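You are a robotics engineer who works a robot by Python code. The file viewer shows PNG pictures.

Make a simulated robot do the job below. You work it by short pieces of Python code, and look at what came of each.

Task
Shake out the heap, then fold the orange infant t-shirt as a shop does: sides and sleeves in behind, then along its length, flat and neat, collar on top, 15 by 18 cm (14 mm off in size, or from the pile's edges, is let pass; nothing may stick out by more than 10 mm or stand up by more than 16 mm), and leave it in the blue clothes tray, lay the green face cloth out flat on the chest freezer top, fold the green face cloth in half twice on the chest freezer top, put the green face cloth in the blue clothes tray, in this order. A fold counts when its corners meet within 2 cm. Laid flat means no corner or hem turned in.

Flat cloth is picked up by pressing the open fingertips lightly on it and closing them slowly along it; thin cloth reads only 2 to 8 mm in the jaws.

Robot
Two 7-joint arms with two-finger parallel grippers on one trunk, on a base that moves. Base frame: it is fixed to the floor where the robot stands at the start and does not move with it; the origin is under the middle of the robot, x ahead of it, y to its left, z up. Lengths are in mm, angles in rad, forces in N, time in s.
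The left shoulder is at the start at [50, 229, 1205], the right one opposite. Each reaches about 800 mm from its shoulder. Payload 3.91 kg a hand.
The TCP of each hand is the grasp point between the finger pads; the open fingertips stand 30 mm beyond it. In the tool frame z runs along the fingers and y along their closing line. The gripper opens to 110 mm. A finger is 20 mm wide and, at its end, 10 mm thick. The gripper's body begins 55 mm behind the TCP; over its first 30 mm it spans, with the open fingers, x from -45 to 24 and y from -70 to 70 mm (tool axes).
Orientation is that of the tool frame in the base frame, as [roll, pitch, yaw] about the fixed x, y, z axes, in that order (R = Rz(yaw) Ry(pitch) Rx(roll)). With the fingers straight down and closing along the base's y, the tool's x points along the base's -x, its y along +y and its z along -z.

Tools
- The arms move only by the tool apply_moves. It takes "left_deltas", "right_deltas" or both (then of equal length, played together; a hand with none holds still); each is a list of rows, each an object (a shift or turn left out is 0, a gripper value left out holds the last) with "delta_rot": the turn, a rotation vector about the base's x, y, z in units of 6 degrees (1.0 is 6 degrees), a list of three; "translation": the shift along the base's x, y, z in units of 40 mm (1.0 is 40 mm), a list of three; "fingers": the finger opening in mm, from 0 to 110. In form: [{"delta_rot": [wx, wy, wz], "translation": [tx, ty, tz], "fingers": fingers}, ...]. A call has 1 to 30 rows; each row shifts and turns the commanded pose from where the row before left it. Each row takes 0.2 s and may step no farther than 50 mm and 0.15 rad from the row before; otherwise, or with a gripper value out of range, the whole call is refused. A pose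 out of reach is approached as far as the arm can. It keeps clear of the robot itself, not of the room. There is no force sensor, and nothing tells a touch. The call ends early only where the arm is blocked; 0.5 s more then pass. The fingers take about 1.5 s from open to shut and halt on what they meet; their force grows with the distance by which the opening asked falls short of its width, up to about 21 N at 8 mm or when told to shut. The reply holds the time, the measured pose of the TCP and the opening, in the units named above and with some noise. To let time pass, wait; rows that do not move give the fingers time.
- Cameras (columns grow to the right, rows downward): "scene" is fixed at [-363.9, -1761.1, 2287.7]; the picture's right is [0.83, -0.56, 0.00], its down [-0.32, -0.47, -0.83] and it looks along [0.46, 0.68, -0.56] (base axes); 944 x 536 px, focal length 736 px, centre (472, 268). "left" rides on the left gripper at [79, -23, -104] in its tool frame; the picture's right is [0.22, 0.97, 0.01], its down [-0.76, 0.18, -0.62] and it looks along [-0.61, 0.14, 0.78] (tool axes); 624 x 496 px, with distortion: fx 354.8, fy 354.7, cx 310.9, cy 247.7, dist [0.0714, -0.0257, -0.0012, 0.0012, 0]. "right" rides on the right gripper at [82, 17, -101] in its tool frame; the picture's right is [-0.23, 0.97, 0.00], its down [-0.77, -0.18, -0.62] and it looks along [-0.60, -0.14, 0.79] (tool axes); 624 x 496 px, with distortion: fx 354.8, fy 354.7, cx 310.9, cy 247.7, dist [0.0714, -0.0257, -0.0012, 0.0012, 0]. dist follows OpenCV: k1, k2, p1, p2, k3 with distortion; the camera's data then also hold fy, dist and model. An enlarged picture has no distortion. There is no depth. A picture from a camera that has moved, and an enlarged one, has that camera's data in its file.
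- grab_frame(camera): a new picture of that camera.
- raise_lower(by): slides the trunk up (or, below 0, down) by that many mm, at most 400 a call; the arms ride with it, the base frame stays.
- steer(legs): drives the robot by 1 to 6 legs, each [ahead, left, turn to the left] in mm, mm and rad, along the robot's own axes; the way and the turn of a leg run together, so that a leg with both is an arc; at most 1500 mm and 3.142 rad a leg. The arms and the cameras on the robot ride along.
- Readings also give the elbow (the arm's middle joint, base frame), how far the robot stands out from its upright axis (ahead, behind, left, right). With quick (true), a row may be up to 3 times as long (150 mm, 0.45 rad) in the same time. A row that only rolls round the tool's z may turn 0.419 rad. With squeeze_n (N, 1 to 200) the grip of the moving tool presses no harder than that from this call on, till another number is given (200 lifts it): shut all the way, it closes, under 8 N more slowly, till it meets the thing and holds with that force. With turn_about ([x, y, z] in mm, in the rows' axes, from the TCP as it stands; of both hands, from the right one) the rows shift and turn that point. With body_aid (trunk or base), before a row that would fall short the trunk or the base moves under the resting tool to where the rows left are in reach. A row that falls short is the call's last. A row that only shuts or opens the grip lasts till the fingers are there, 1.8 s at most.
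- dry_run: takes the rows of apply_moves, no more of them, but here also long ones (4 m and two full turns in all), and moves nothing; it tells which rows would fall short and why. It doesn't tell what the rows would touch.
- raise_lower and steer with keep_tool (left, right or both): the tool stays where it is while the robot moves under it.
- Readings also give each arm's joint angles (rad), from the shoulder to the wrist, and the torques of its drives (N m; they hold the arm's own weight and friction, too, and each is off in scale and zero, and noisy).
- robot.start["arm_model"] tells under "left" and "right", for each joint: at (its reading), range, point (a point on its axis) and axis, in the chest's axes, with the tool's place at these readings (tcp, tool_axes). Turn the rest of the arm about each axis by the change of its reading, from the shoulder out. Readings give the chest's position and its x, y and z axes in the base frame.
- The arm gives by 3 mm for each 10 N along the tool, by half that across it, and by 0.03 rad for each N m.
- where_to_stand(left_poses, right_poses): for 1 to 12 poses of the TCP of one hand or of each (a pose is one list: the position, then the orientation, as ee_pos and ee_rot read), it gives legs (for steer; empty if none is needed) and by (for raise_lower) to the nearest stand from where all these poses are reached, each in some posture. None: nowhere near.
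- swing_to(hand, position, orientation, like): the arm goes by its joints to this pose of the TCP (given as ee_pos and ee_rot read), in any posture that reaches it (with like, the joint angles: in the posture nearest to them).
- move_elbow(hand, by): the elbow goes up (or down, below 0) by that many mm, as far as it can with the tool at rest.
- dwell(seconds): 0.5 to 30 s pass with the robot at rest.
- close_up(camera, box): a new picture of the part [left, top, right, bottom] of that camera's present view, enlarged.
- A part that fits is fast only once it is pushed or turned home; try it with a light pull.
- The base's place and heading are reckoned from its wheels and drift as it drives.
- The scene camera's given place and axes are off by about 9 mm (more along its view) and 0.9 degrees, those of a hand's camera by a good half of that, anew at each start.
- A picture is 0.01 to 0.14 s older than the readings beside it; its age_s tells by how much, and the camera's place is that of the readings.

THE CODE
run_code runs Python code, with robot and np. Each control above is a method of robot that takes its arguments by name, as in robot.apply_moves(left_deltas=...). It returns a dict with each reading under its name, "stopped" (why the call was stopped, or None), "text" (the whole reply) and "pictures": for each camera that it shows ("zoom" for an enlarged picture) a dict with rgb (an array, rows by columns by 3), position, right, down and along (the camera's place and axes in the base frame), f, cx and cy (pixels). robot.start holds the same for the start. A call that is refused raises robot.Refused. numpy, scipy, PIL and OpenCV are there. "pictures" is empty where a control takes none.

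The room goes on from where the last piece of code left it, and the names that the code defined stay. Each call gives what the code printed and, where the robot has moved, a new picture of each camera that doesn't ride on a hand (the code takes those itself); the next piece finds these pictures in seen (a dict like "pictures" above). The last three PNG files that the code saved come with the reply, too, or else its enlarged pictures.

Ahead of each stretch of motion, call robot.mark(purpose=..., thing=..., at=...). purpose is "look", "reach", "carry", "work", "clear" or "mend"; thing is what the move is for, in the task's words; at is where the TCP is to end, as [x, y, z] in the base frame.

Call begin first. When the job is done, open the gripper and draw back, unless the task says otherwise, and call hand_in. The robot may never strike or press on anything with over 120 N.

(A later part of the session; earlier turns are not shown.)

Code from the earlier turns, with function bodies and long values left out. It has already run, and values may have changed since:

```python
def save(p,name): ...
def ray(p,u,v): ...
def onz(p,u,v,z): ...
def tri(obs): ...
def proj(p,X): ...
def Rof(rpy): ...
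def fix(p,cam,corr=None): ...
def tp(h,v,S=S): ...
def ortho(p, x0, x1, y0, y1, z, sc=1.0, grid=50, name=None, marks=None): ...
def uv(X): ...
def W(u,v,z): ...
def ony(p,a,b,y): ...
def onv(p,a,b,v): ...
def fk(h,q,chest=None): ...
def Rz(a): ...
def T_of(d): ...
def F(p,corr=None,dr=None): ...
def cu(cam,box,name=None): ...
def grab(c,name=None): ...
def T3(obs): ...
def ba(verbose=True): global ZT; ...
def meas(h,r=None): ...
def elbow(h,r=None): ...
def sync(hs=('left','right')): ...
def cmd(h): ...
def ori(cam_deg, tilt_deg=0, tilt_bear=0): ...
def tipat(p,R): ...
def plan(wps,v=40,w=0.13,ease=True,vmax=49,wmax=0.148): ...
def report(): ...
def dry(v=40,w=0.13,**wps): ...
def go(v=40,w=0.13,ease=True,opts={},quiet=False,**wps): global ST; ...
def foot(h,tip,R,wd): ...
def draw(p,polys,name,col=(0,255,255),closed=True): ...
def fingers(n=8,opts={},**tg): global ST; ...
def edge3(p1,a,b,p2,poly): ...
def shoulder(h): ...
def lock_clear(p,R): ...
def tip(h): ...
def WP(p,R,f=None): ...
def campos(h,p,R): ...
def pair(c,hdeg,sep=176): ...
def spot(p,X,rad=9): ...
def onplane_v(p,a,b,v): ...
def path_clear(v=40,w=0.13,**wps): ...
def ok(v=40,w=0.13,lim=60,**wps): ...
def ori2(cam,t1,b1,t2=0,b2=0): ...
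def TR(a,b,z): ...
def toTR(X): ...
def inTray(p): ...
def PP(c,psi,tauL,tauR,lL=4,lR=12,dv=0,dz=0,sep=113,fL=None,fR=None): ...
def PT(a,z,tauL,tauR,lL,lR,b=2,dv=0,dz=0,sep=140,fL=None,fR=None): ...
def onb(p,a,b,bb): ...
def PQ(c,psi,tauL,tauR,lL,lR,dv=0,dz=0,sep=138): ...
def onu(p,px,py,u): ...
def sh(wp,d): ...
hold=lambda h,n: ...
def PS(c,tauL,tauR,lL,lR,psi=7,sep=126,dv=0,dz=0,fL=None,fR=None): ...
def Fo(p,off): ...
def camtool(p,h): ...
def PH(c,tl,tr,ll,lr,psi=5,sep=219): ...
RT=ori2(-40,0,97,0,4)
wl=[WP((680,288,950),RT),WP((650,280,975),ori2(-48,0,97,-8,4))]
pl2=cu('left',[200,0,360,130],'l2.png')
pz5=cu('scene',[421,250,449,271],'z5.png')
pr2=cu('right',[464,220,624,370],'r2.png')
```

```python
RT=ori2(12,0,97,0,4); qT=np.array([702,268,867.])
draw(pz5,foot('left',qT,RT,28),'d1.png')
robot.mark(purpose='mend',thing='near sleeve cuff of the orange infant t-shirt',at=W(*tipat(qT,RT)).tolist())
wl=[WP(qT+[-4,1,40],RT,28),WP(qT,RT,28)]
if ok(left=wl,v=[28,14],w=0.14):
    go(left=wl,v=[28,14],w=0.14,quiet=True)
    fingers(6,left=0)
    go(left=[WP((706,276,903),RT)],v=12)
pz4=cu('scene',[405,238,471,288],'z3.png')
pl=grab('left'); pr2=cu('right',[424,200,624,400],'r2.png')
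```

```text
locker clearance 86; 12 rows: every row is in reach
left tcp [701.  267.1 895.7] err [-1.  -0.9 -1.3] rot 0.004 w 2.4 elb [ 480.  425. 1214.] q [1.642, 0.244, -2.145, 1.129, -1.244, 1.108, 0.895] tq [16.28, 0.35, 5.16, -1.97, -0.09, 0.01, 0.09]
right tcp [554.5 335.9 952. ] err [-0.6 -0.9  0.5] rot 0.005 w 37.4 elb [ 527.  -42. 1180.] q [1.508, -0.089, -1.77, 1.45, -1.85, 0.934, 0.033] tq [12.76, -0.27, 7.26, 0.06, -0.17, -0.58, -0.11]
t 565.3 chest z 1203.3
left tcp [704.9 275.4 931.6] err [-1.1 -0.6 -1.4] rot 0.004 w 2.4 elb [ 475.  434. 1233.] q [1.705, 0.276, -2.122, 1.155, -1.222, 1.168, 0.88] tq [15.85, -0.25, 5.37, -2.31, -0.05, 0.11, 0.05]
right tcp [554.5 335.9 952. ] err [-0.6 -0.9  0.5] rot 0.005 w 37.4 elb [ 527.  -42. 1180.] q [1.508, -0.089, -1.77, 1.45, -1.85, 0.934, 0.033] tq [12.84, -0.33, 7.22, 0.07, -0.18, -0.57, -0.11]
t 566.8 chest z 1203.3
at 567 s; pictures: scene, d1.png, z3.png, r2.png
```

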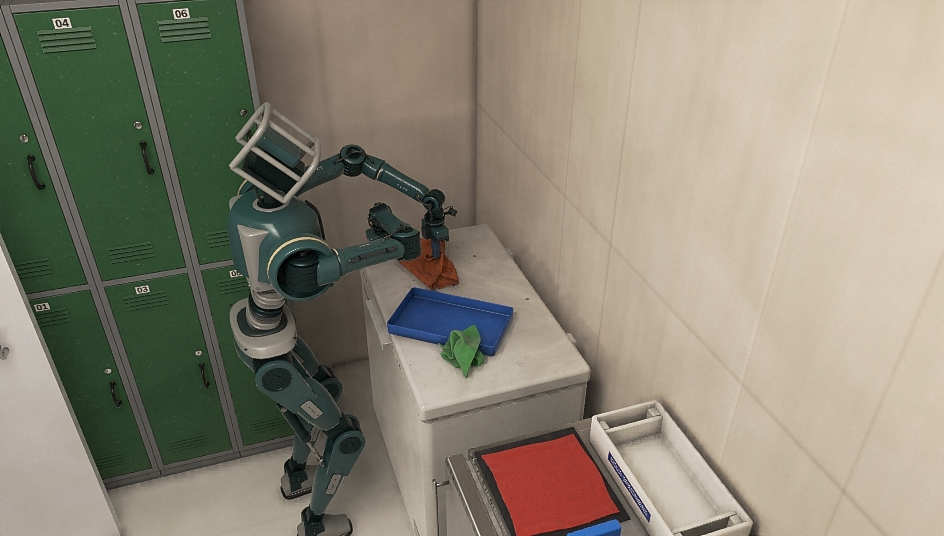

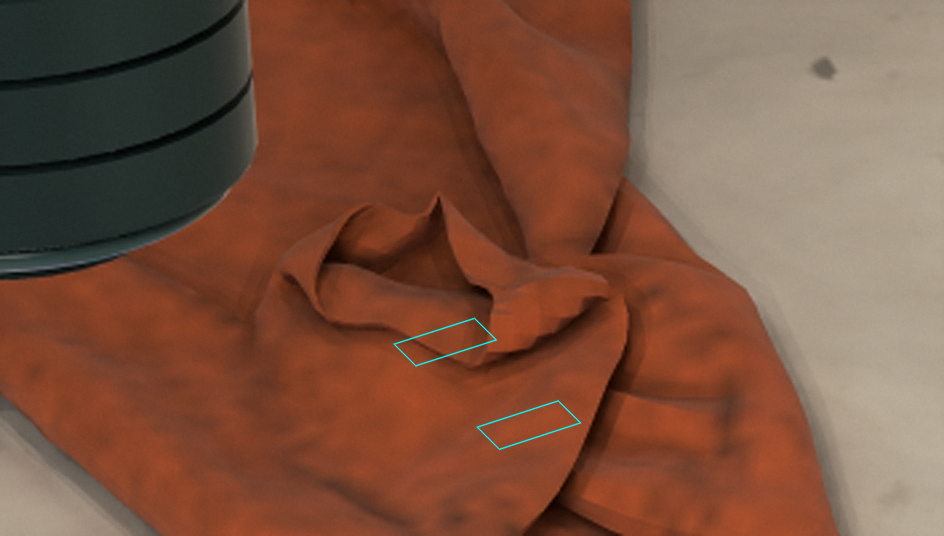

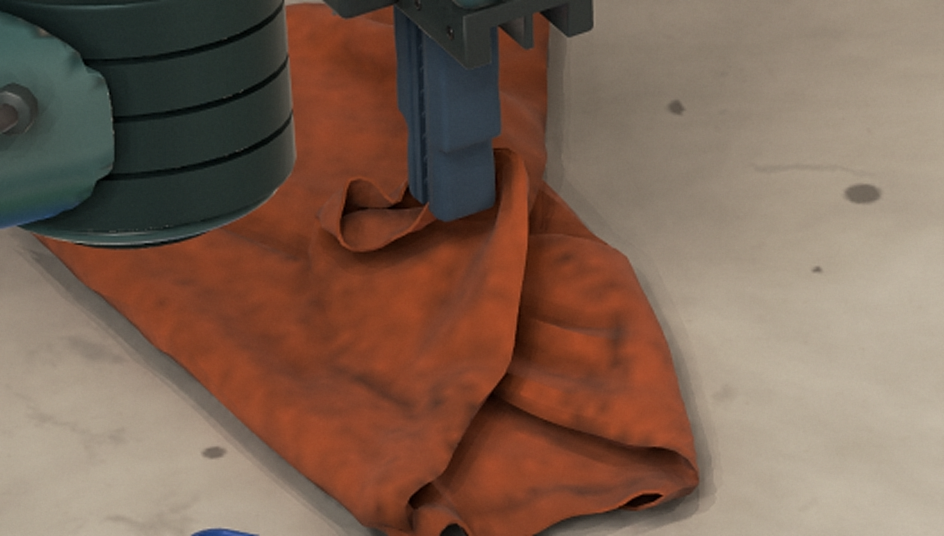

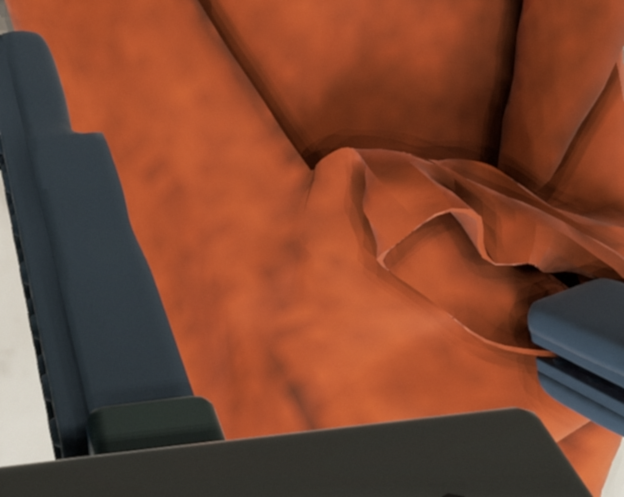

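```python
wl=[WP((698,284,928),ori2(-25,0,97,0,4)),WP((700,296,932),ori2(-70,0,97,0,4)),WP((712,300,915),ori2(-112,0,97,0,4))]
robot.mark(purpose='work',thing='near sleeve cuff of the orange infant t-shirt, turned flat',at=W(712,300,945).tolist())
if ok(left=wl,v=14,w=0.14): go(left=wl,v=14,w=0.14)
pz4=cu('scene',[405,238,471,288],'z3.png')
pl=grab('left','l.png'); pr2=cu('right',[424,200,624,400],'r2.png')
```

```text
locker clearance 87; 17 rows: every row is in reach
left tcp [710.6 298.9 943.7] err [-1.4 -1.1 -1.3] rot 0.007 w 2.4 elb [ 468.  458. 1216.] q [1.637, 0.365, -1.944, 1.148, -1.36, 1.276, -1.312] tq [16.6, 0.68, 5.72, -1.17, -0.13, -0.08, 0.06]
right tcp [554.6 335.9 952. ] err [-0.5 -0.8  0.5] rot 0.005 w 37.4 elb [ 527.  -42. 1180.] q [1.508, -0.089, -1.77, 1.449, -1.85, 0.934, 0.033] tq [12.68, -0.22, 7.28, 0.04, -0.15, -0.59, -0.12]
t 570.7 chest z 1203.5
at 571 s; pictures: scene, z3.png, l.png, r2.png
```

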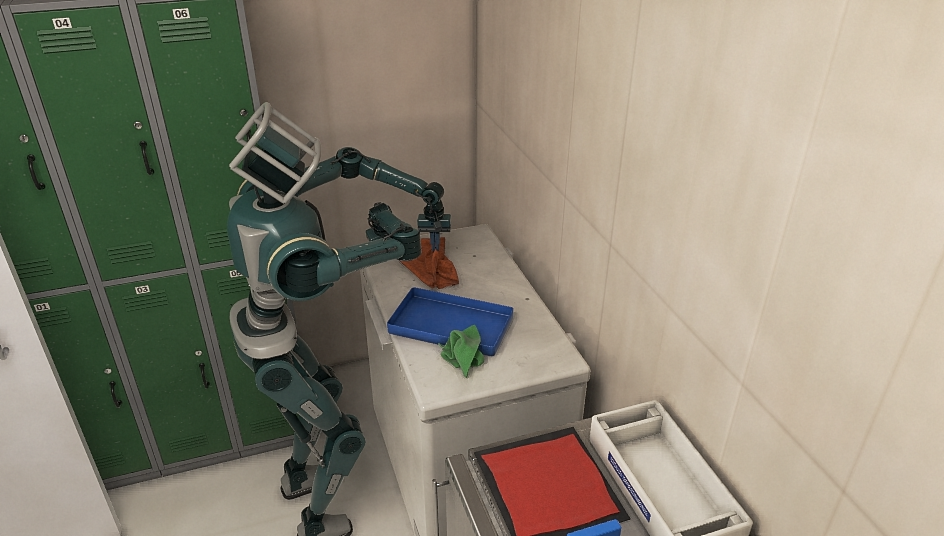

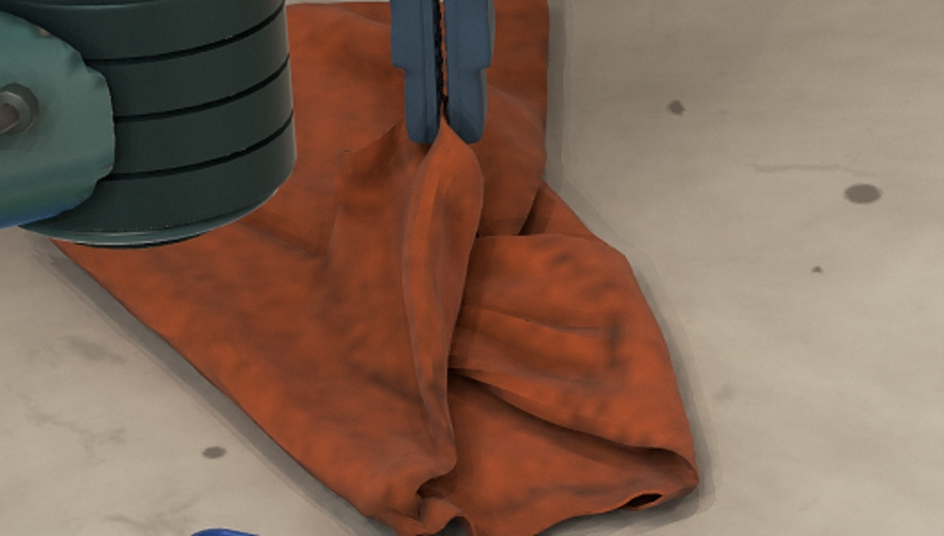

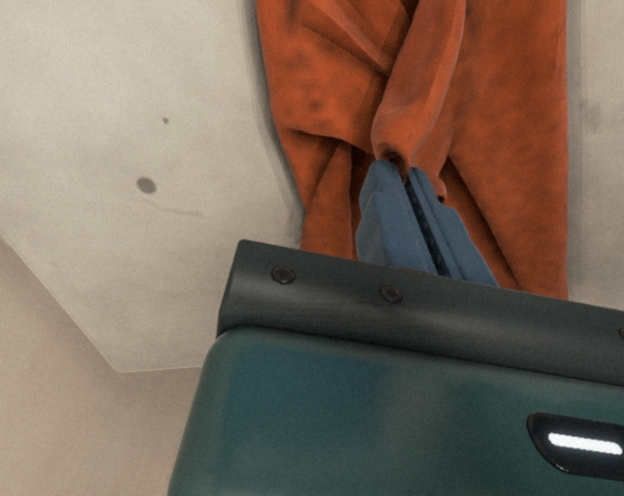

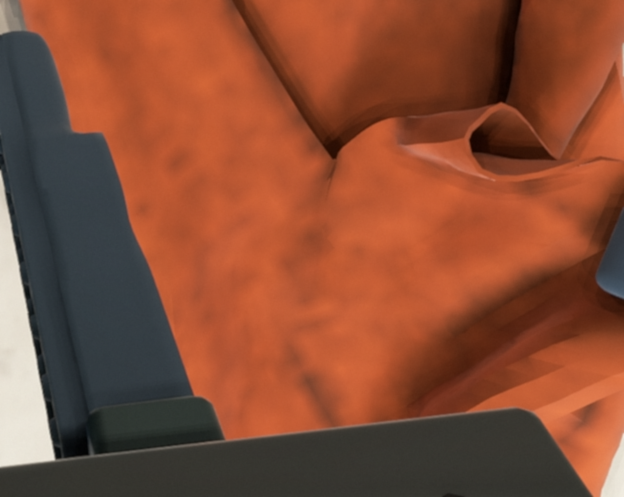

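```python
R4=ori2(-120,0,97,-6,-30)
wl=[WP((724,298,895),R4),WP((735,294,874),R4)]
if ok(left=wl,v=14): go(left=wl,v=14)
pz4=cu('scene',[405,238,471,288],'z3.png')
pl=grab('left','l.png'); pr2=cu('right',[424,200,624,400],'r2.png')
```

```text
locker clearance 92; 5 rows: every row is in reach
left tcp [736.7 292.3 902.6] err [-1.  -0.1 -1.2] rot 0.003 w 2.4 elb [ 486.  393. 1175.] q [1.504, 0.143, -1.941, 0.723, -1.332, 1.375, -1.634] tq [16.84, 0.23, 4.02, -1.74, -0.01, 0.17, 0.03]
right tcp [554.5 335.9 952. ] err [-0.6 -0.9  0.5] rot 0.005 w 37.4 elb [ 527.  -42. 1180.] q [1.508, -0.089, -1.77, 1.449, -1.85, 0.934, 0.033] tq [12.67, 0.04, 7.24, 0.08, -0.16, -0.58, -0.12]
t 572.8 chest z 1203.5
at 573 s; pictures: scene, z3.png, l.png, r2.png
```

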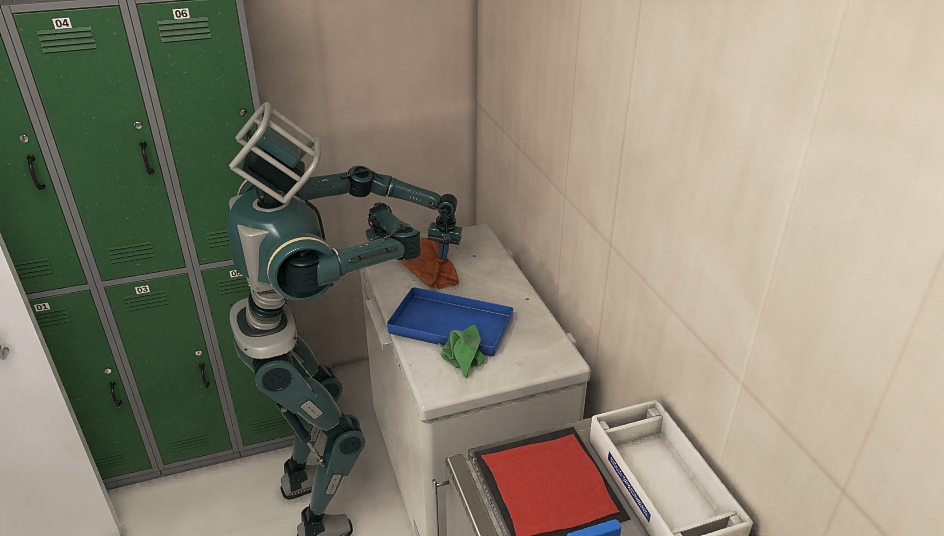

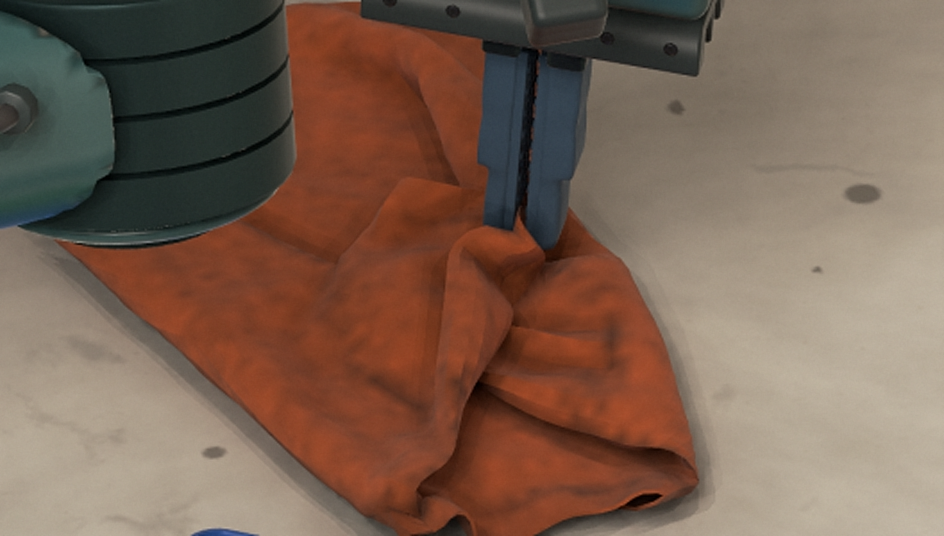

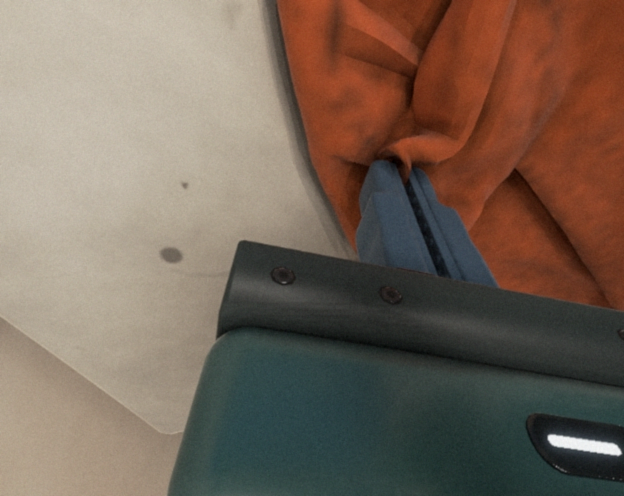

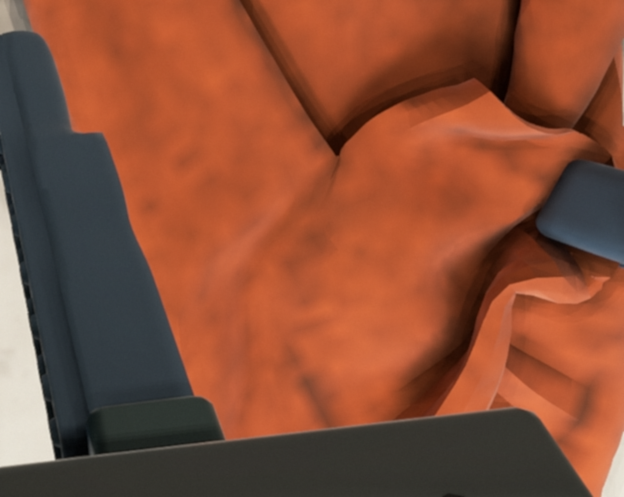

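```python
pz3=cu('scene',[395,240,475,300],'z3.png')
ortho(F(pz3),560,820,130,400,858,2.8,grid=20,name='os.png');
```

```text
at 573 s; pictures: z3.png, os.png
```

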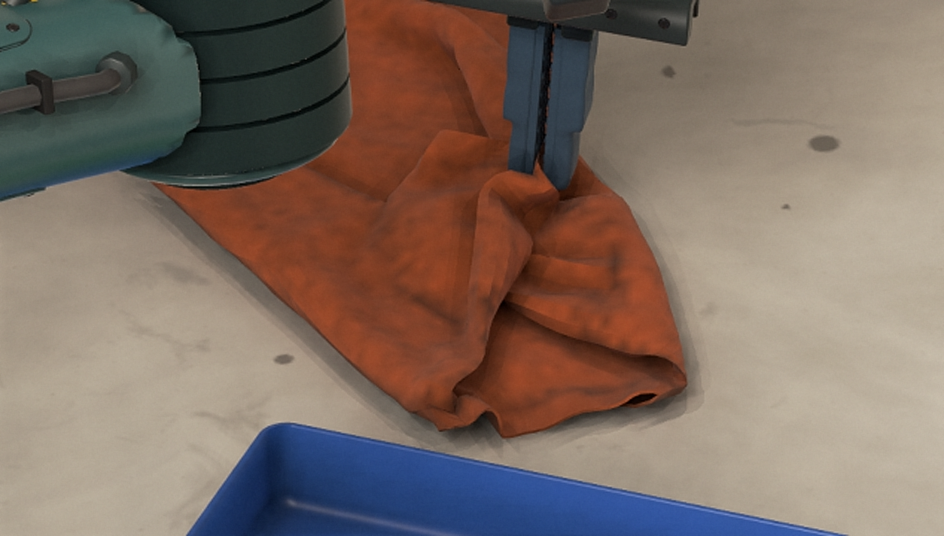

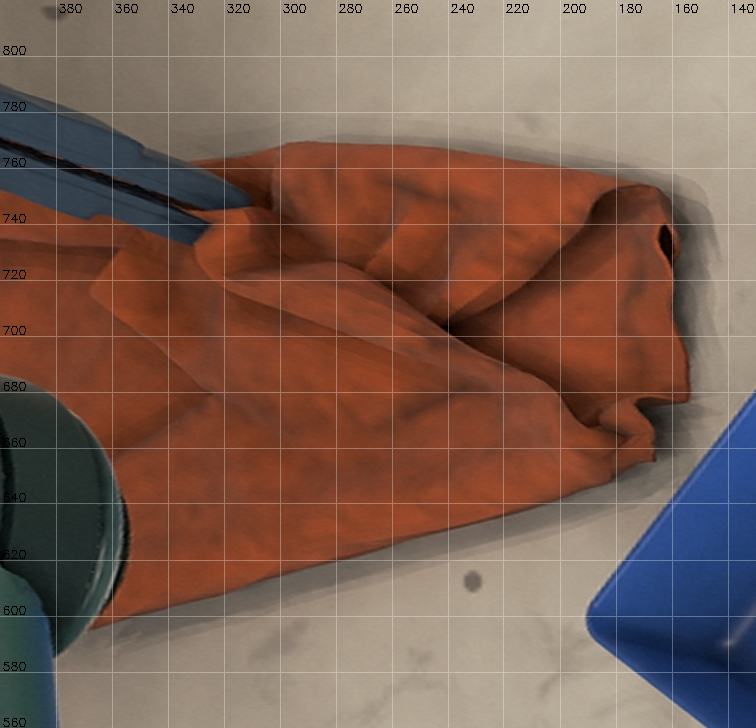

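```python
R5=ori2(-100,0,97,-10,4)
wl=[WP((738,298,872),R4,0),WP((744,296,873),R4,18),WP((744,294,892),R4,22),WP((710,250,925),ori2(-108,0,97,-8,-10),12),WP((664,195,905),R5,0)]
if ok(left=wl,v=[8,2,16,28,28]):
    go(left=wl[:2],v=[8,2],quiet=True)
    robot.mark(purpose='mend',thing='near shoulder of the orange infant t-shirt',at=W(665,192,887).tolist())
    go(left=wl[2:],v=[16,28,28])
pz3=cu('scene',[395,240,475,300],'z3.png')
pl=grab('left','l.png'); pr2=cu('right',[424,200,624,400],'r2.png')
```

```text
locker clearance 104; 11 rows: every row is in reach
left tcp [668.3 194.9 933.2] err [-0.9 -0.4 -1.3] rot 0.004 w 0.0 elb [ 487.  392. 1206.] q [1.599, 0.143, -1.936, 1.082, -1.232, 1.379, -0.972] tq [15.65, -0.22, 5.83, -1.62, 0.1, 0.1, 0.05]
right tcp [554.5 335.9 952. ] err [-0.6 -0.9  0.5] rot 0.005 w 37.4 elb [ 527.  -41. 1182.] q [1.511, -0.091, -1.777, 1.449, -1.847, 0.927, 0.035] tq [12.67, -0.24, 7.24, 0.08, -0.17, -0.58, -0.1]
t 576.3 chest z 1204.2
at 576 s; pictures: scene, z3.png, l.png, r2.png
```

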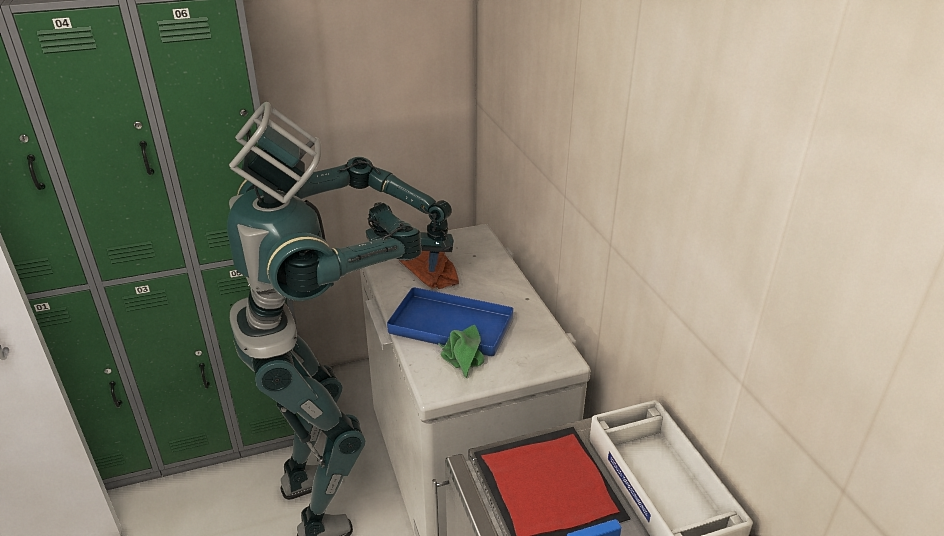

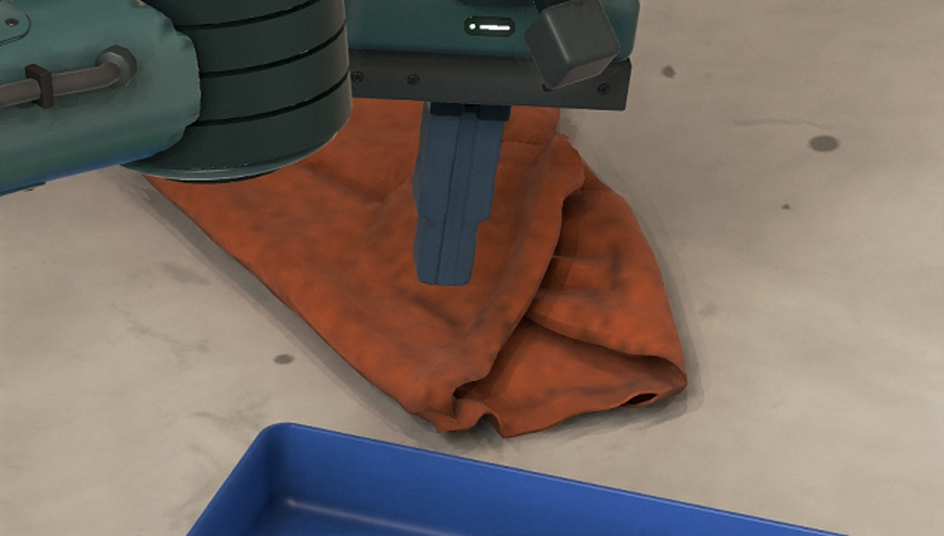

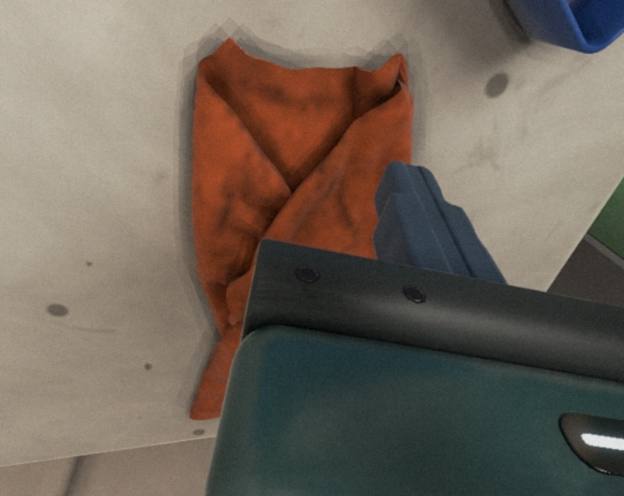

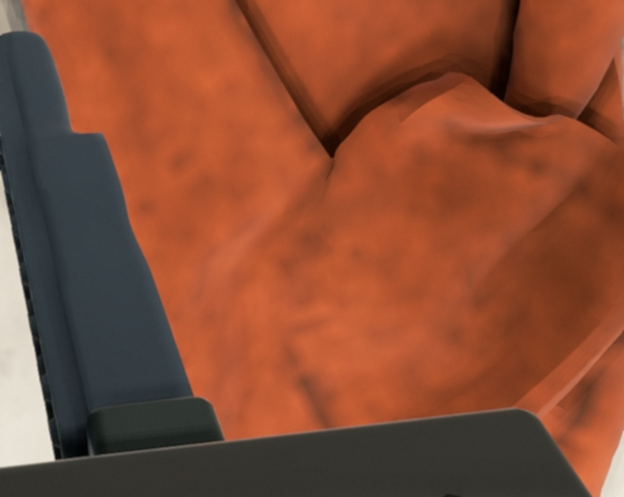

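```python
pl2=cu('left',[170,10,440,230],'l2.png')
ortho(F(pl),580,820,120,340,857,3.2,grid=20,name='ol.png');
```

```text
at 576 s; pictures: l2.png, ol.png
```

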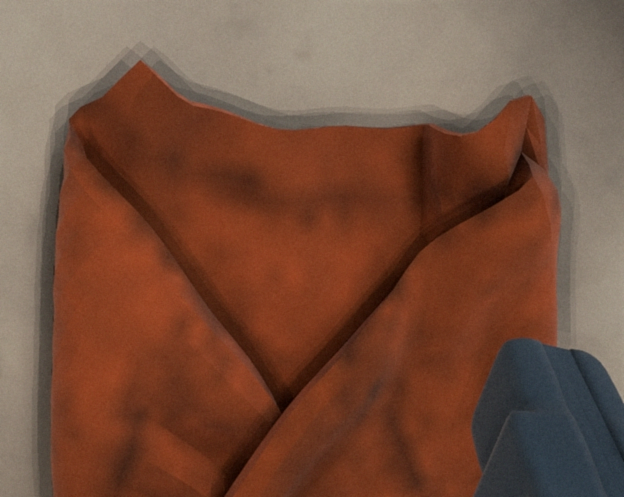

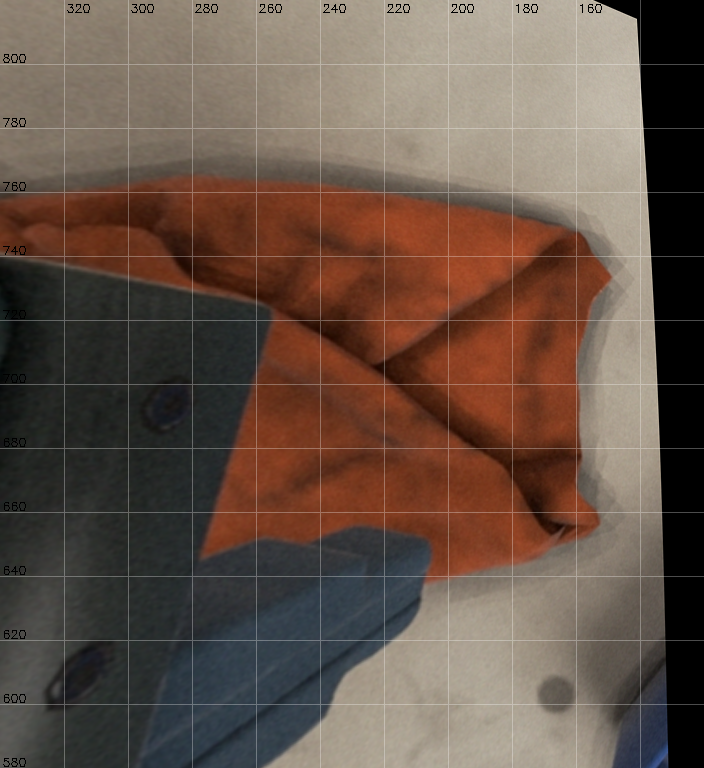

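```python
RA=ori2(-89,0,97,0,0); RB=ori2(-81,0,97,0,0)
cA=np.array([703,200,857.]); cB=np.array([692,192,857.])
draw(pl2,foot('left',cA,RA,47)+foot('left',cB,RB,100),'d1.png')
wl=[WP(cA+[-4,0,28],RA,47),WP(cA,RA,47)]
robot.mark(purpose='work',thing='shoulder folds of the orange infant t-shirt, spread to width',at=W(*tipat(cB,RB)).tolist())
if ok(left=wl+[WP(cB,RB,100)],v=[22,12,2]):
    go(left=wl,v=[20,10])
    go(left=[WP(cB,RB,100)],v=1.6,ease=False)
pz3=cu('scene',[395,240,475,300],'z3.png')
pl=grab('left','l.png')
```

```text
locker clearance 104; 13 rows: every row is in reach
left tcp [701.8 199.5 885.9] err [-1.2 -0.5 -1.1] rot 0.005 w 46.9 elb [ 489.  383. 1185.] q [1.534, 0.112, -1.998, 1.019, -1.363, 1.182, -0.773] tq [16.57, 0.4, 4.99, -1.13, -0.1, -0.05, 0.16]
right tcp [554.6 335.9 952. ] err [-0.5 -0.8  0.5] rot 0.005 w 37.4 elb [ 527.  -41. 1182.] q [1.511, -0.091, -1.777, 1.449, -1.847, 0.927, 0.035] tq [12.66, -0.21, 7.26, 0.04, -0.15, -0.59, -0.13]
t 577.8 chest z 1204.2
left tcp [691.2 192.6 885.9] err [-0.8  0.6 -1.1] rot 0.008 w 100.3 elb [ 488.  386. 1189.] q [1.55, 0.12, -2.011, 1.084, -1.374, 1.164, -0.585] tq [16.31, 0.41, 4.93, -1.31, -0.06, -0.06, 0.13]
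right tcp [554.5 335.9 952. ] err [-0.6 -0.9  0.5] rot 0.005 w 37.4 elb [ 527.  -41. 1182.] q [1.511, -0.091, -1.777, 1.449, -1.847, 0.927, 0.035] tq [12.77, -0.24, 7.22, 0.05, -0.17, -0.58, -0.11]
t 579.9 chest z 1204.2
at 580 s; pictures: scene, d1.png, z3.png, l.png
```

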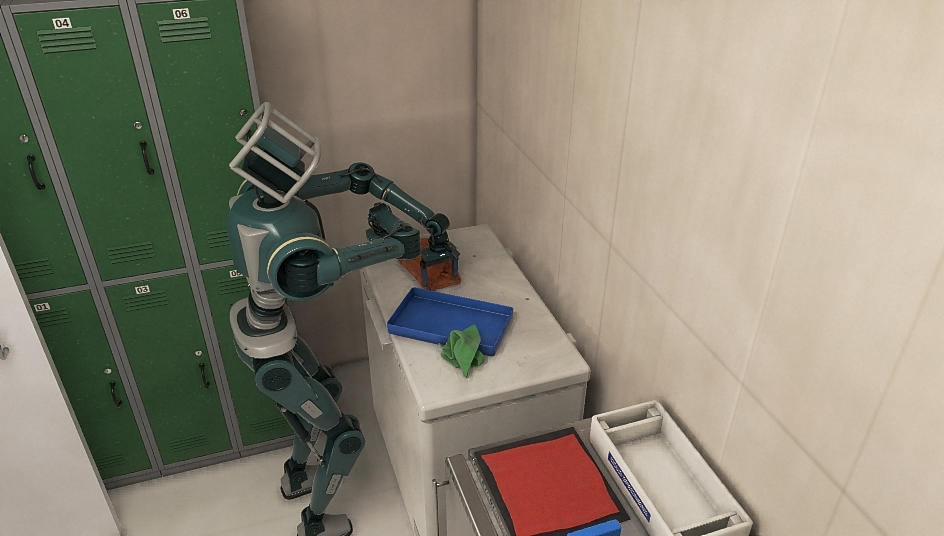

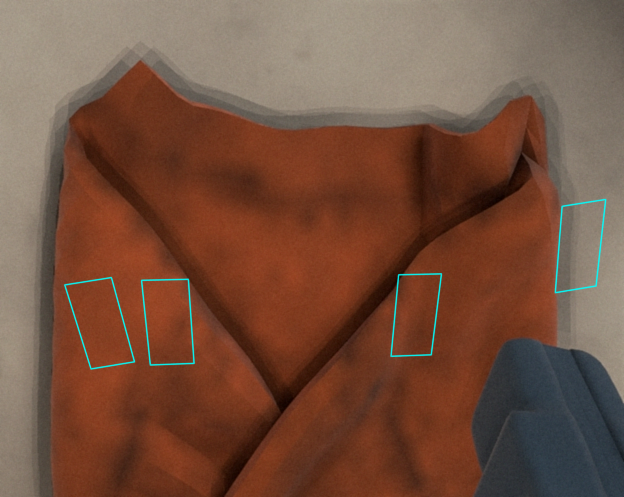

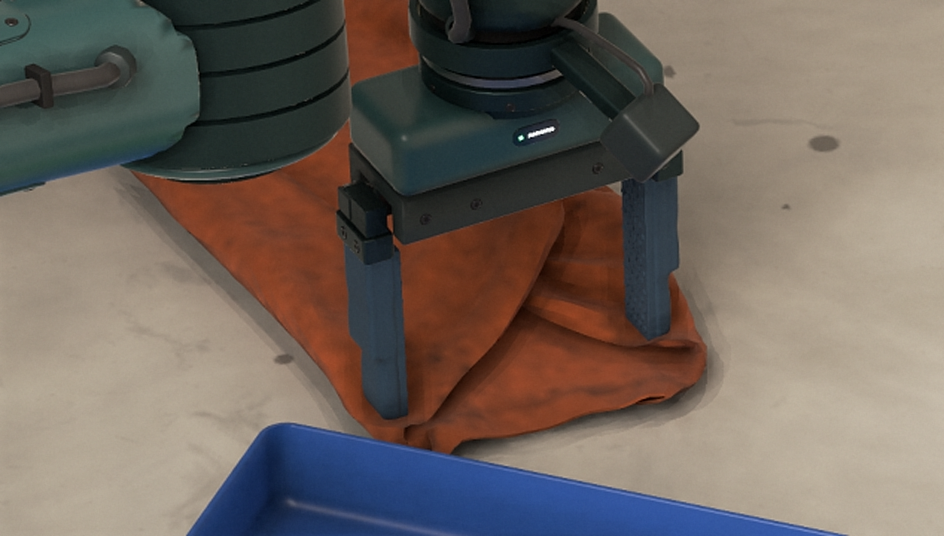

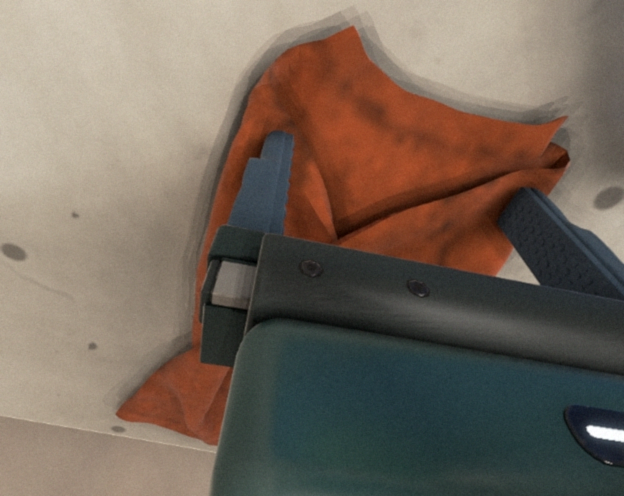

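```python
ortho(F(pl),580,820,120,340,857,3.0,grid=20,name='ol.png');
ortho(F(pz3),580,820,120,340,857,3.0,grid=20,name='os.png');
```

```text
at 580 s; pictures: ol.png, os.png
```

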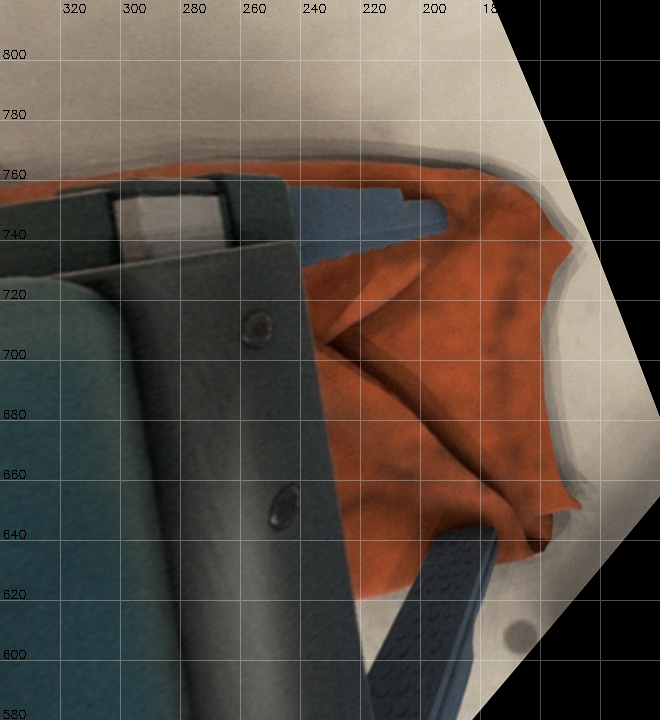

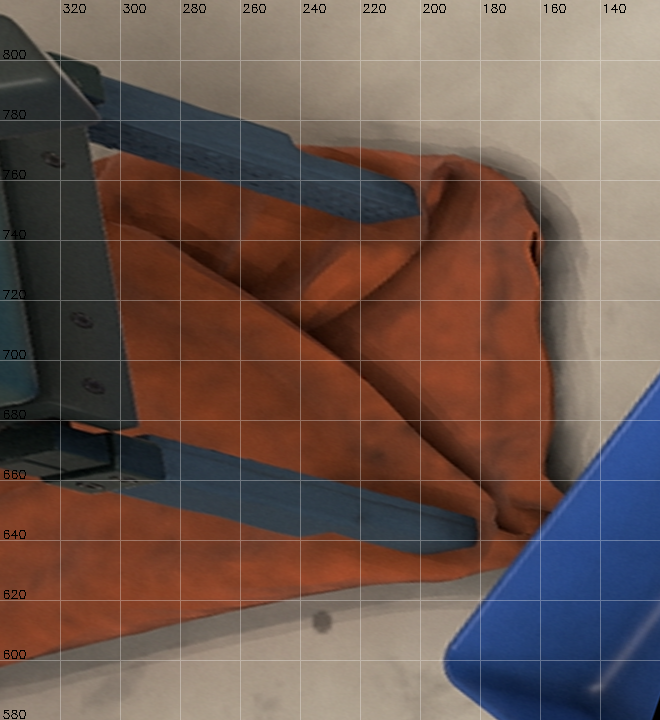

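```python
robot.mark(purpose='reach',thing='far side of the orange infant t-shirt near the hem',at=W(760,400,965).tolist())
wl=[WP(cB+[0,0,28],RB,100),WP((715,270,935),ori2(-84,0,97,0,0),70),WP((765,395,940),ori2(-86,2,97,8,4),40)]
if ok(left=wl,v=[16,32,36]): go(left=wl,v=[16,32,36])
pz3=cu('scene',[370,225,480,305],'z3.png')
pl=grab('left','l.png'); pr=grab('right')
ortho(F(pz3),500,840,130,530,855,2.0,grid=20,name='os.png');
```

```text
locker clearance 84; 10 rows: every row is in reach
left tcp [759.5 393.1 968.5] err [-1.5 -0.6 -1.2] rot 0.005 w 40.3 elb [ 457.  480. 1225.] q [1.672, 0.443, -1.977, 0.99, -1.384, 1.215, -1.079] tq [17.2, -0.17, 4.81, -1.78, -0.21, -0.14, 0.14]
right tcp [554.5 335.9 952. ] err [-0.6 -0.9  0.5] rot 0.005 w 37.4 elb [ 526.  -42. 1182.] q [1.513, -0.091, -1.775, 1.449, -1.845, 0.929, 0.035] tq [12.76, -0.44, 7.27, 0.05, -0.16, -0.58, -0.12]
t 583.0 chest z 1203.3
at 583 s; pictures: scene, z3.png, l.png, os.png
```

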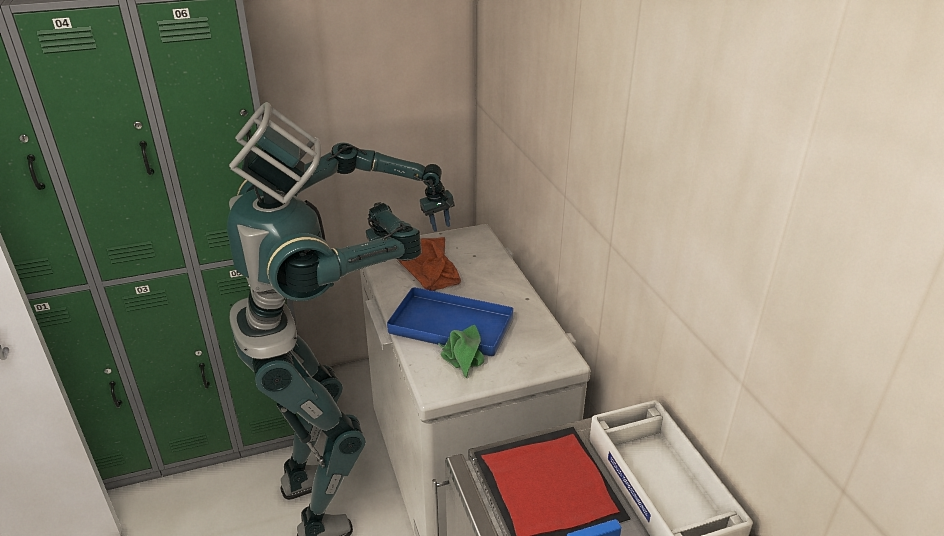

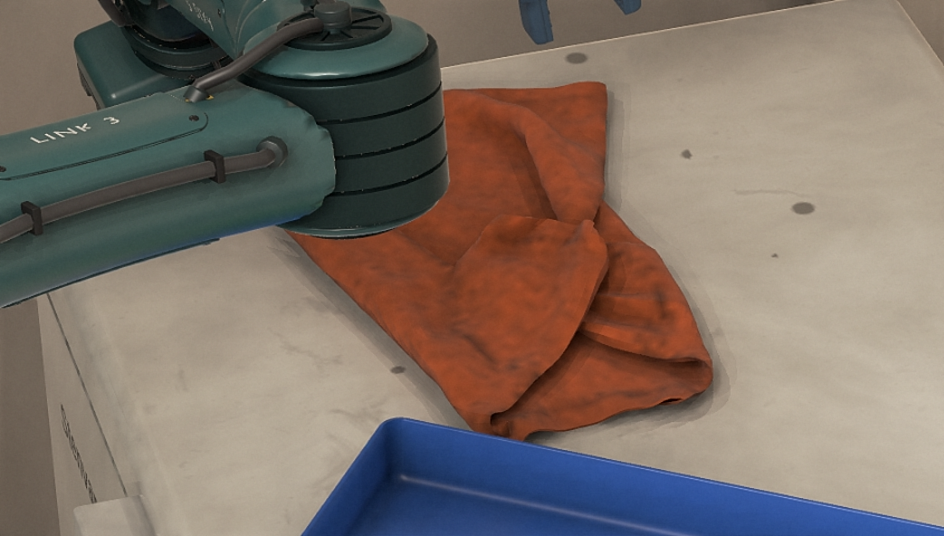

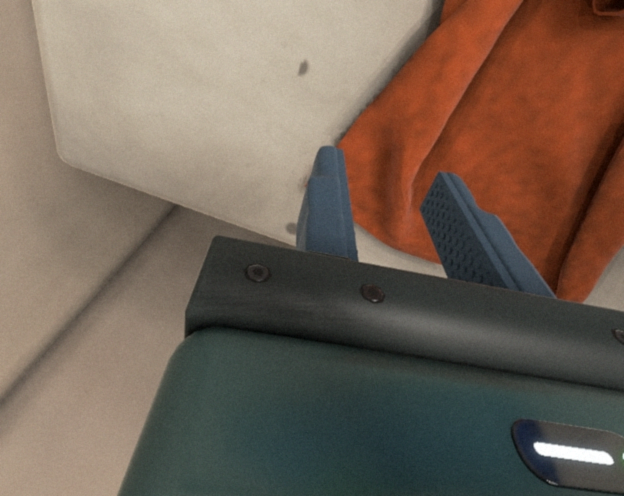

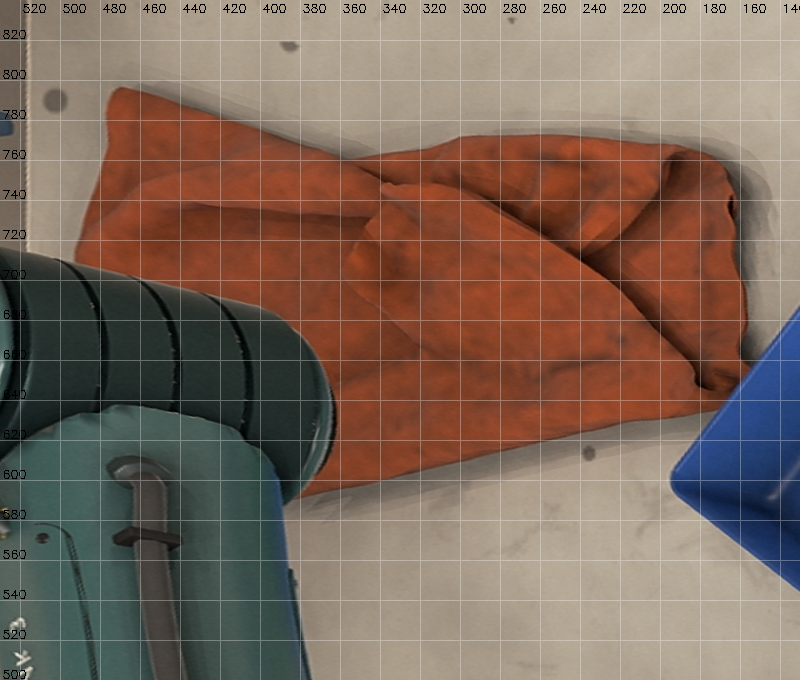

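```python
ortho(F(pl),520,840,300,540,854,2.4,grid=20,name='ol.png');
ortho(F(pr),520,840,260,540,854,2.4,grid=20,name='or.png');
```

```text
at 583 s; pictures: ol.png, or.png
```

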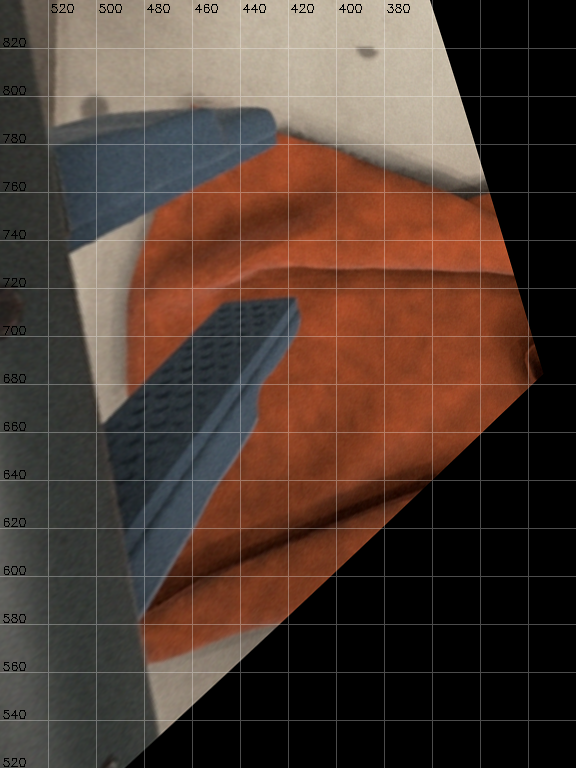

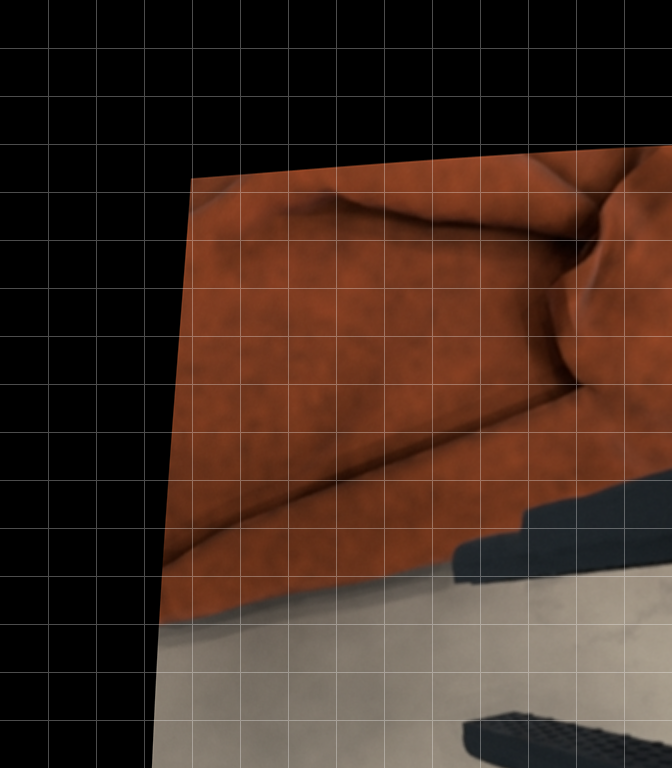

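```python
RF=ori2(-106,0,97,9,-10); qF=np.array([784,450,852.])
draw(pz3,foot('left',qF,RF,38),'d1.png')
robot.mark(purpose='reach',thing='far side of the orange infant t-shirt at the hem',at=W(*tipat(qF,RF)).tolist())
wl=[WP(qF+[-3,-8,36],RF,38),WP(qF,RF,38)]
if ok(left=wl,v=[30,14]):
    go(left=wl,v=[30,14])
    fingers(7,left=0)
pz3=cu('scene',[400,215,480,280],'z3.png')
pl=grab('left','l.png')
```

```text
locker clearance 83; 7 rows: every row is in reach
left tcp [778.1 450.4 882.2] err [-1.2 -0.4  0.6] rot 0.008 w 38.1 elb [ 461.  466. 1156.] q [1.431, 0.394, -1.878, 0.604, -1.321, 1.101, -1.761] tq [14.92, 0.15, 3.25, -1.61, 0.02, -0.1, 0.03]
right tcp [554.1 335.7 952.4] err [-1.  -1.1  0.9] rot 0.005 w 37.4 elb [ 526.  -42. 1182.] q [1.513, -0.091, -1.777, 1.449, -1.845, 0.929, 0.035] tq [12.35, -0.31, 7.16, 0.01, -0.19, -0.59, -0.11]
t 584.8 chest z 1203.5
left tcp [778.  450.4 880.5] err [-1.3 -0.4 -1.1] rot 0.006 w 3.3 elb [ 461.  465. 1156.] q [1.428, 0.389, -1.878, 0.599, -1.321, 1.103, -1.763] tq [15.9, 1.34, 3.1, -1.46, -0.08, -0.15, 0.08]
right tcp [554.4 335.9 952.1] err [-0.7 -0.9  0.6] rot 0.005 w 37.4 elb [ 526.  -42. 1182.] q [1.513, -0.091, -1.775, 1.449, -1.845, 0.929, 0.035] tq [12.76, -0.24, 7.24, 0.05, -0.15, -0.58, -0.12]
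t 588.4 chest z 1203.4
at 588 s; pictures: scene, d1.png, z3.png, l.png
```

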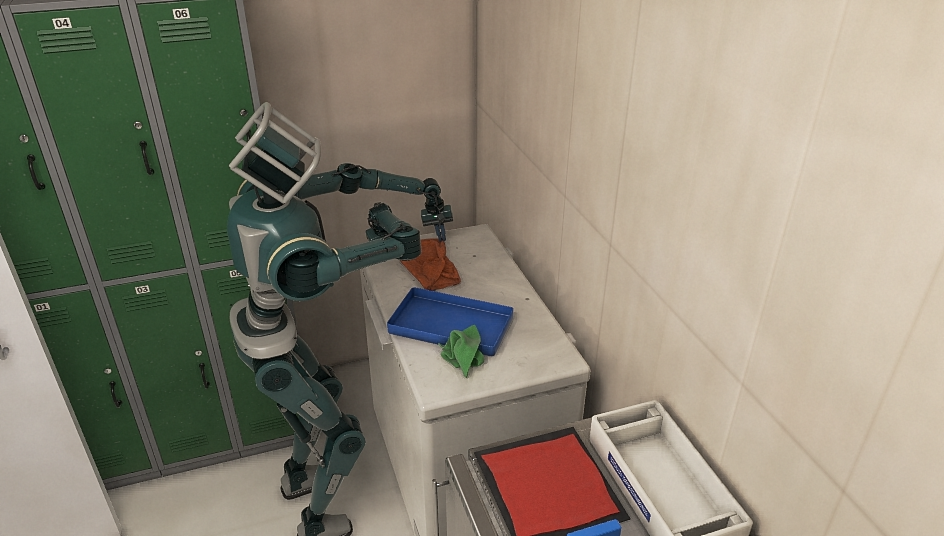

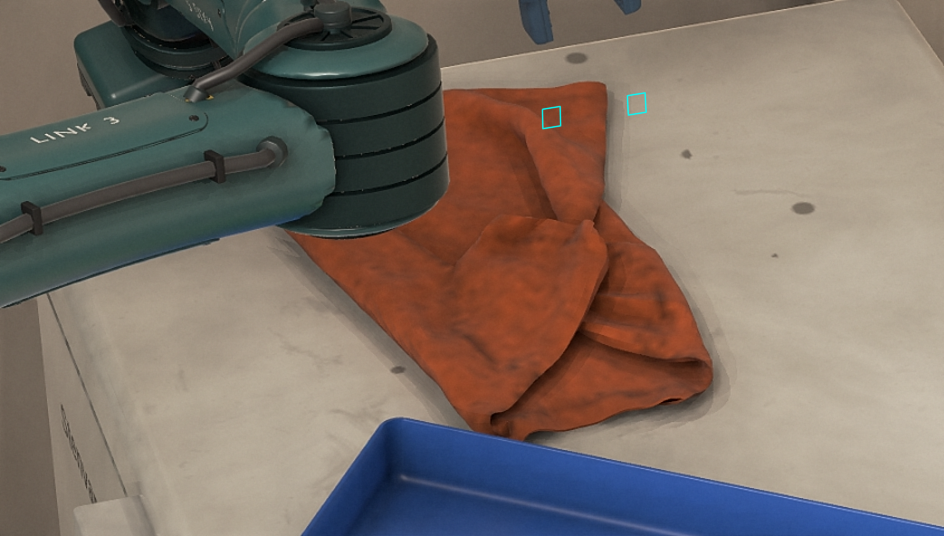

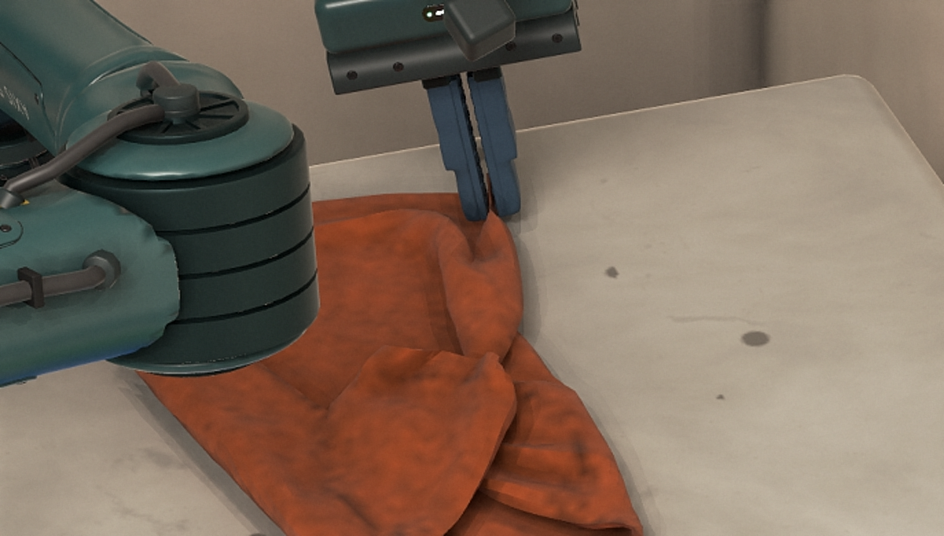

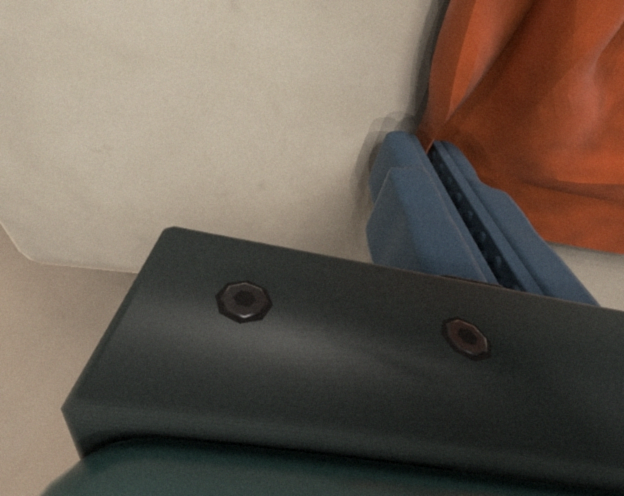

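```python
robot.mark(purpose='work',thing='far side of the orange infant t-shirt, folded in behind',at=W(694,462,895).tolist())
wl=[WP((775,453,878),ori2(-102,0,97,8,-8)),WP((738,459,900),ori2(-92,0,97,0,0)),WP((708,463,890),ori2(-83,0,97,-10,8)),WP((684,465,867),ori2(-77,0,97,-20,12))]
if ok(left=wl,v=18): go(left=wl,v=18)
pz3=cu('scene',[385,215,480,300],'z3.png')
pl=grab('left','l.png'); pr=grab('right','r.png')
```

```text
locker clearance 80; 9 rows: every row is in reach
left tcp [692.5 466.5 894.2] err [-1.5 -0.6 -1. ] rot 0.006 w 3.3 elb [ 467.  449. 1155.] q [1.422, 0.332, -1.962, 0.41, -1.162, 1.611, -1.395] tq [17.43, 0.61, 2.64, -2.01, 0.03, 0.32, 0.15]
right tcp [554.5 335.9 952.1] err [-0.6 -0.9  0.6] rot 0.005 w 37.4 elb [ 526.  -42. 1183.] q [1.508, -0.091, -1.78, 1.447, -1.848, 0.923, 0.035] tq [12.44, 0.29, 7.22, 0.05, -0.15, -0.63, -0.17]
t 590.7 chest z 1206.5
at 591 s; pictures: scene, z3.png, l.png, r.png
```

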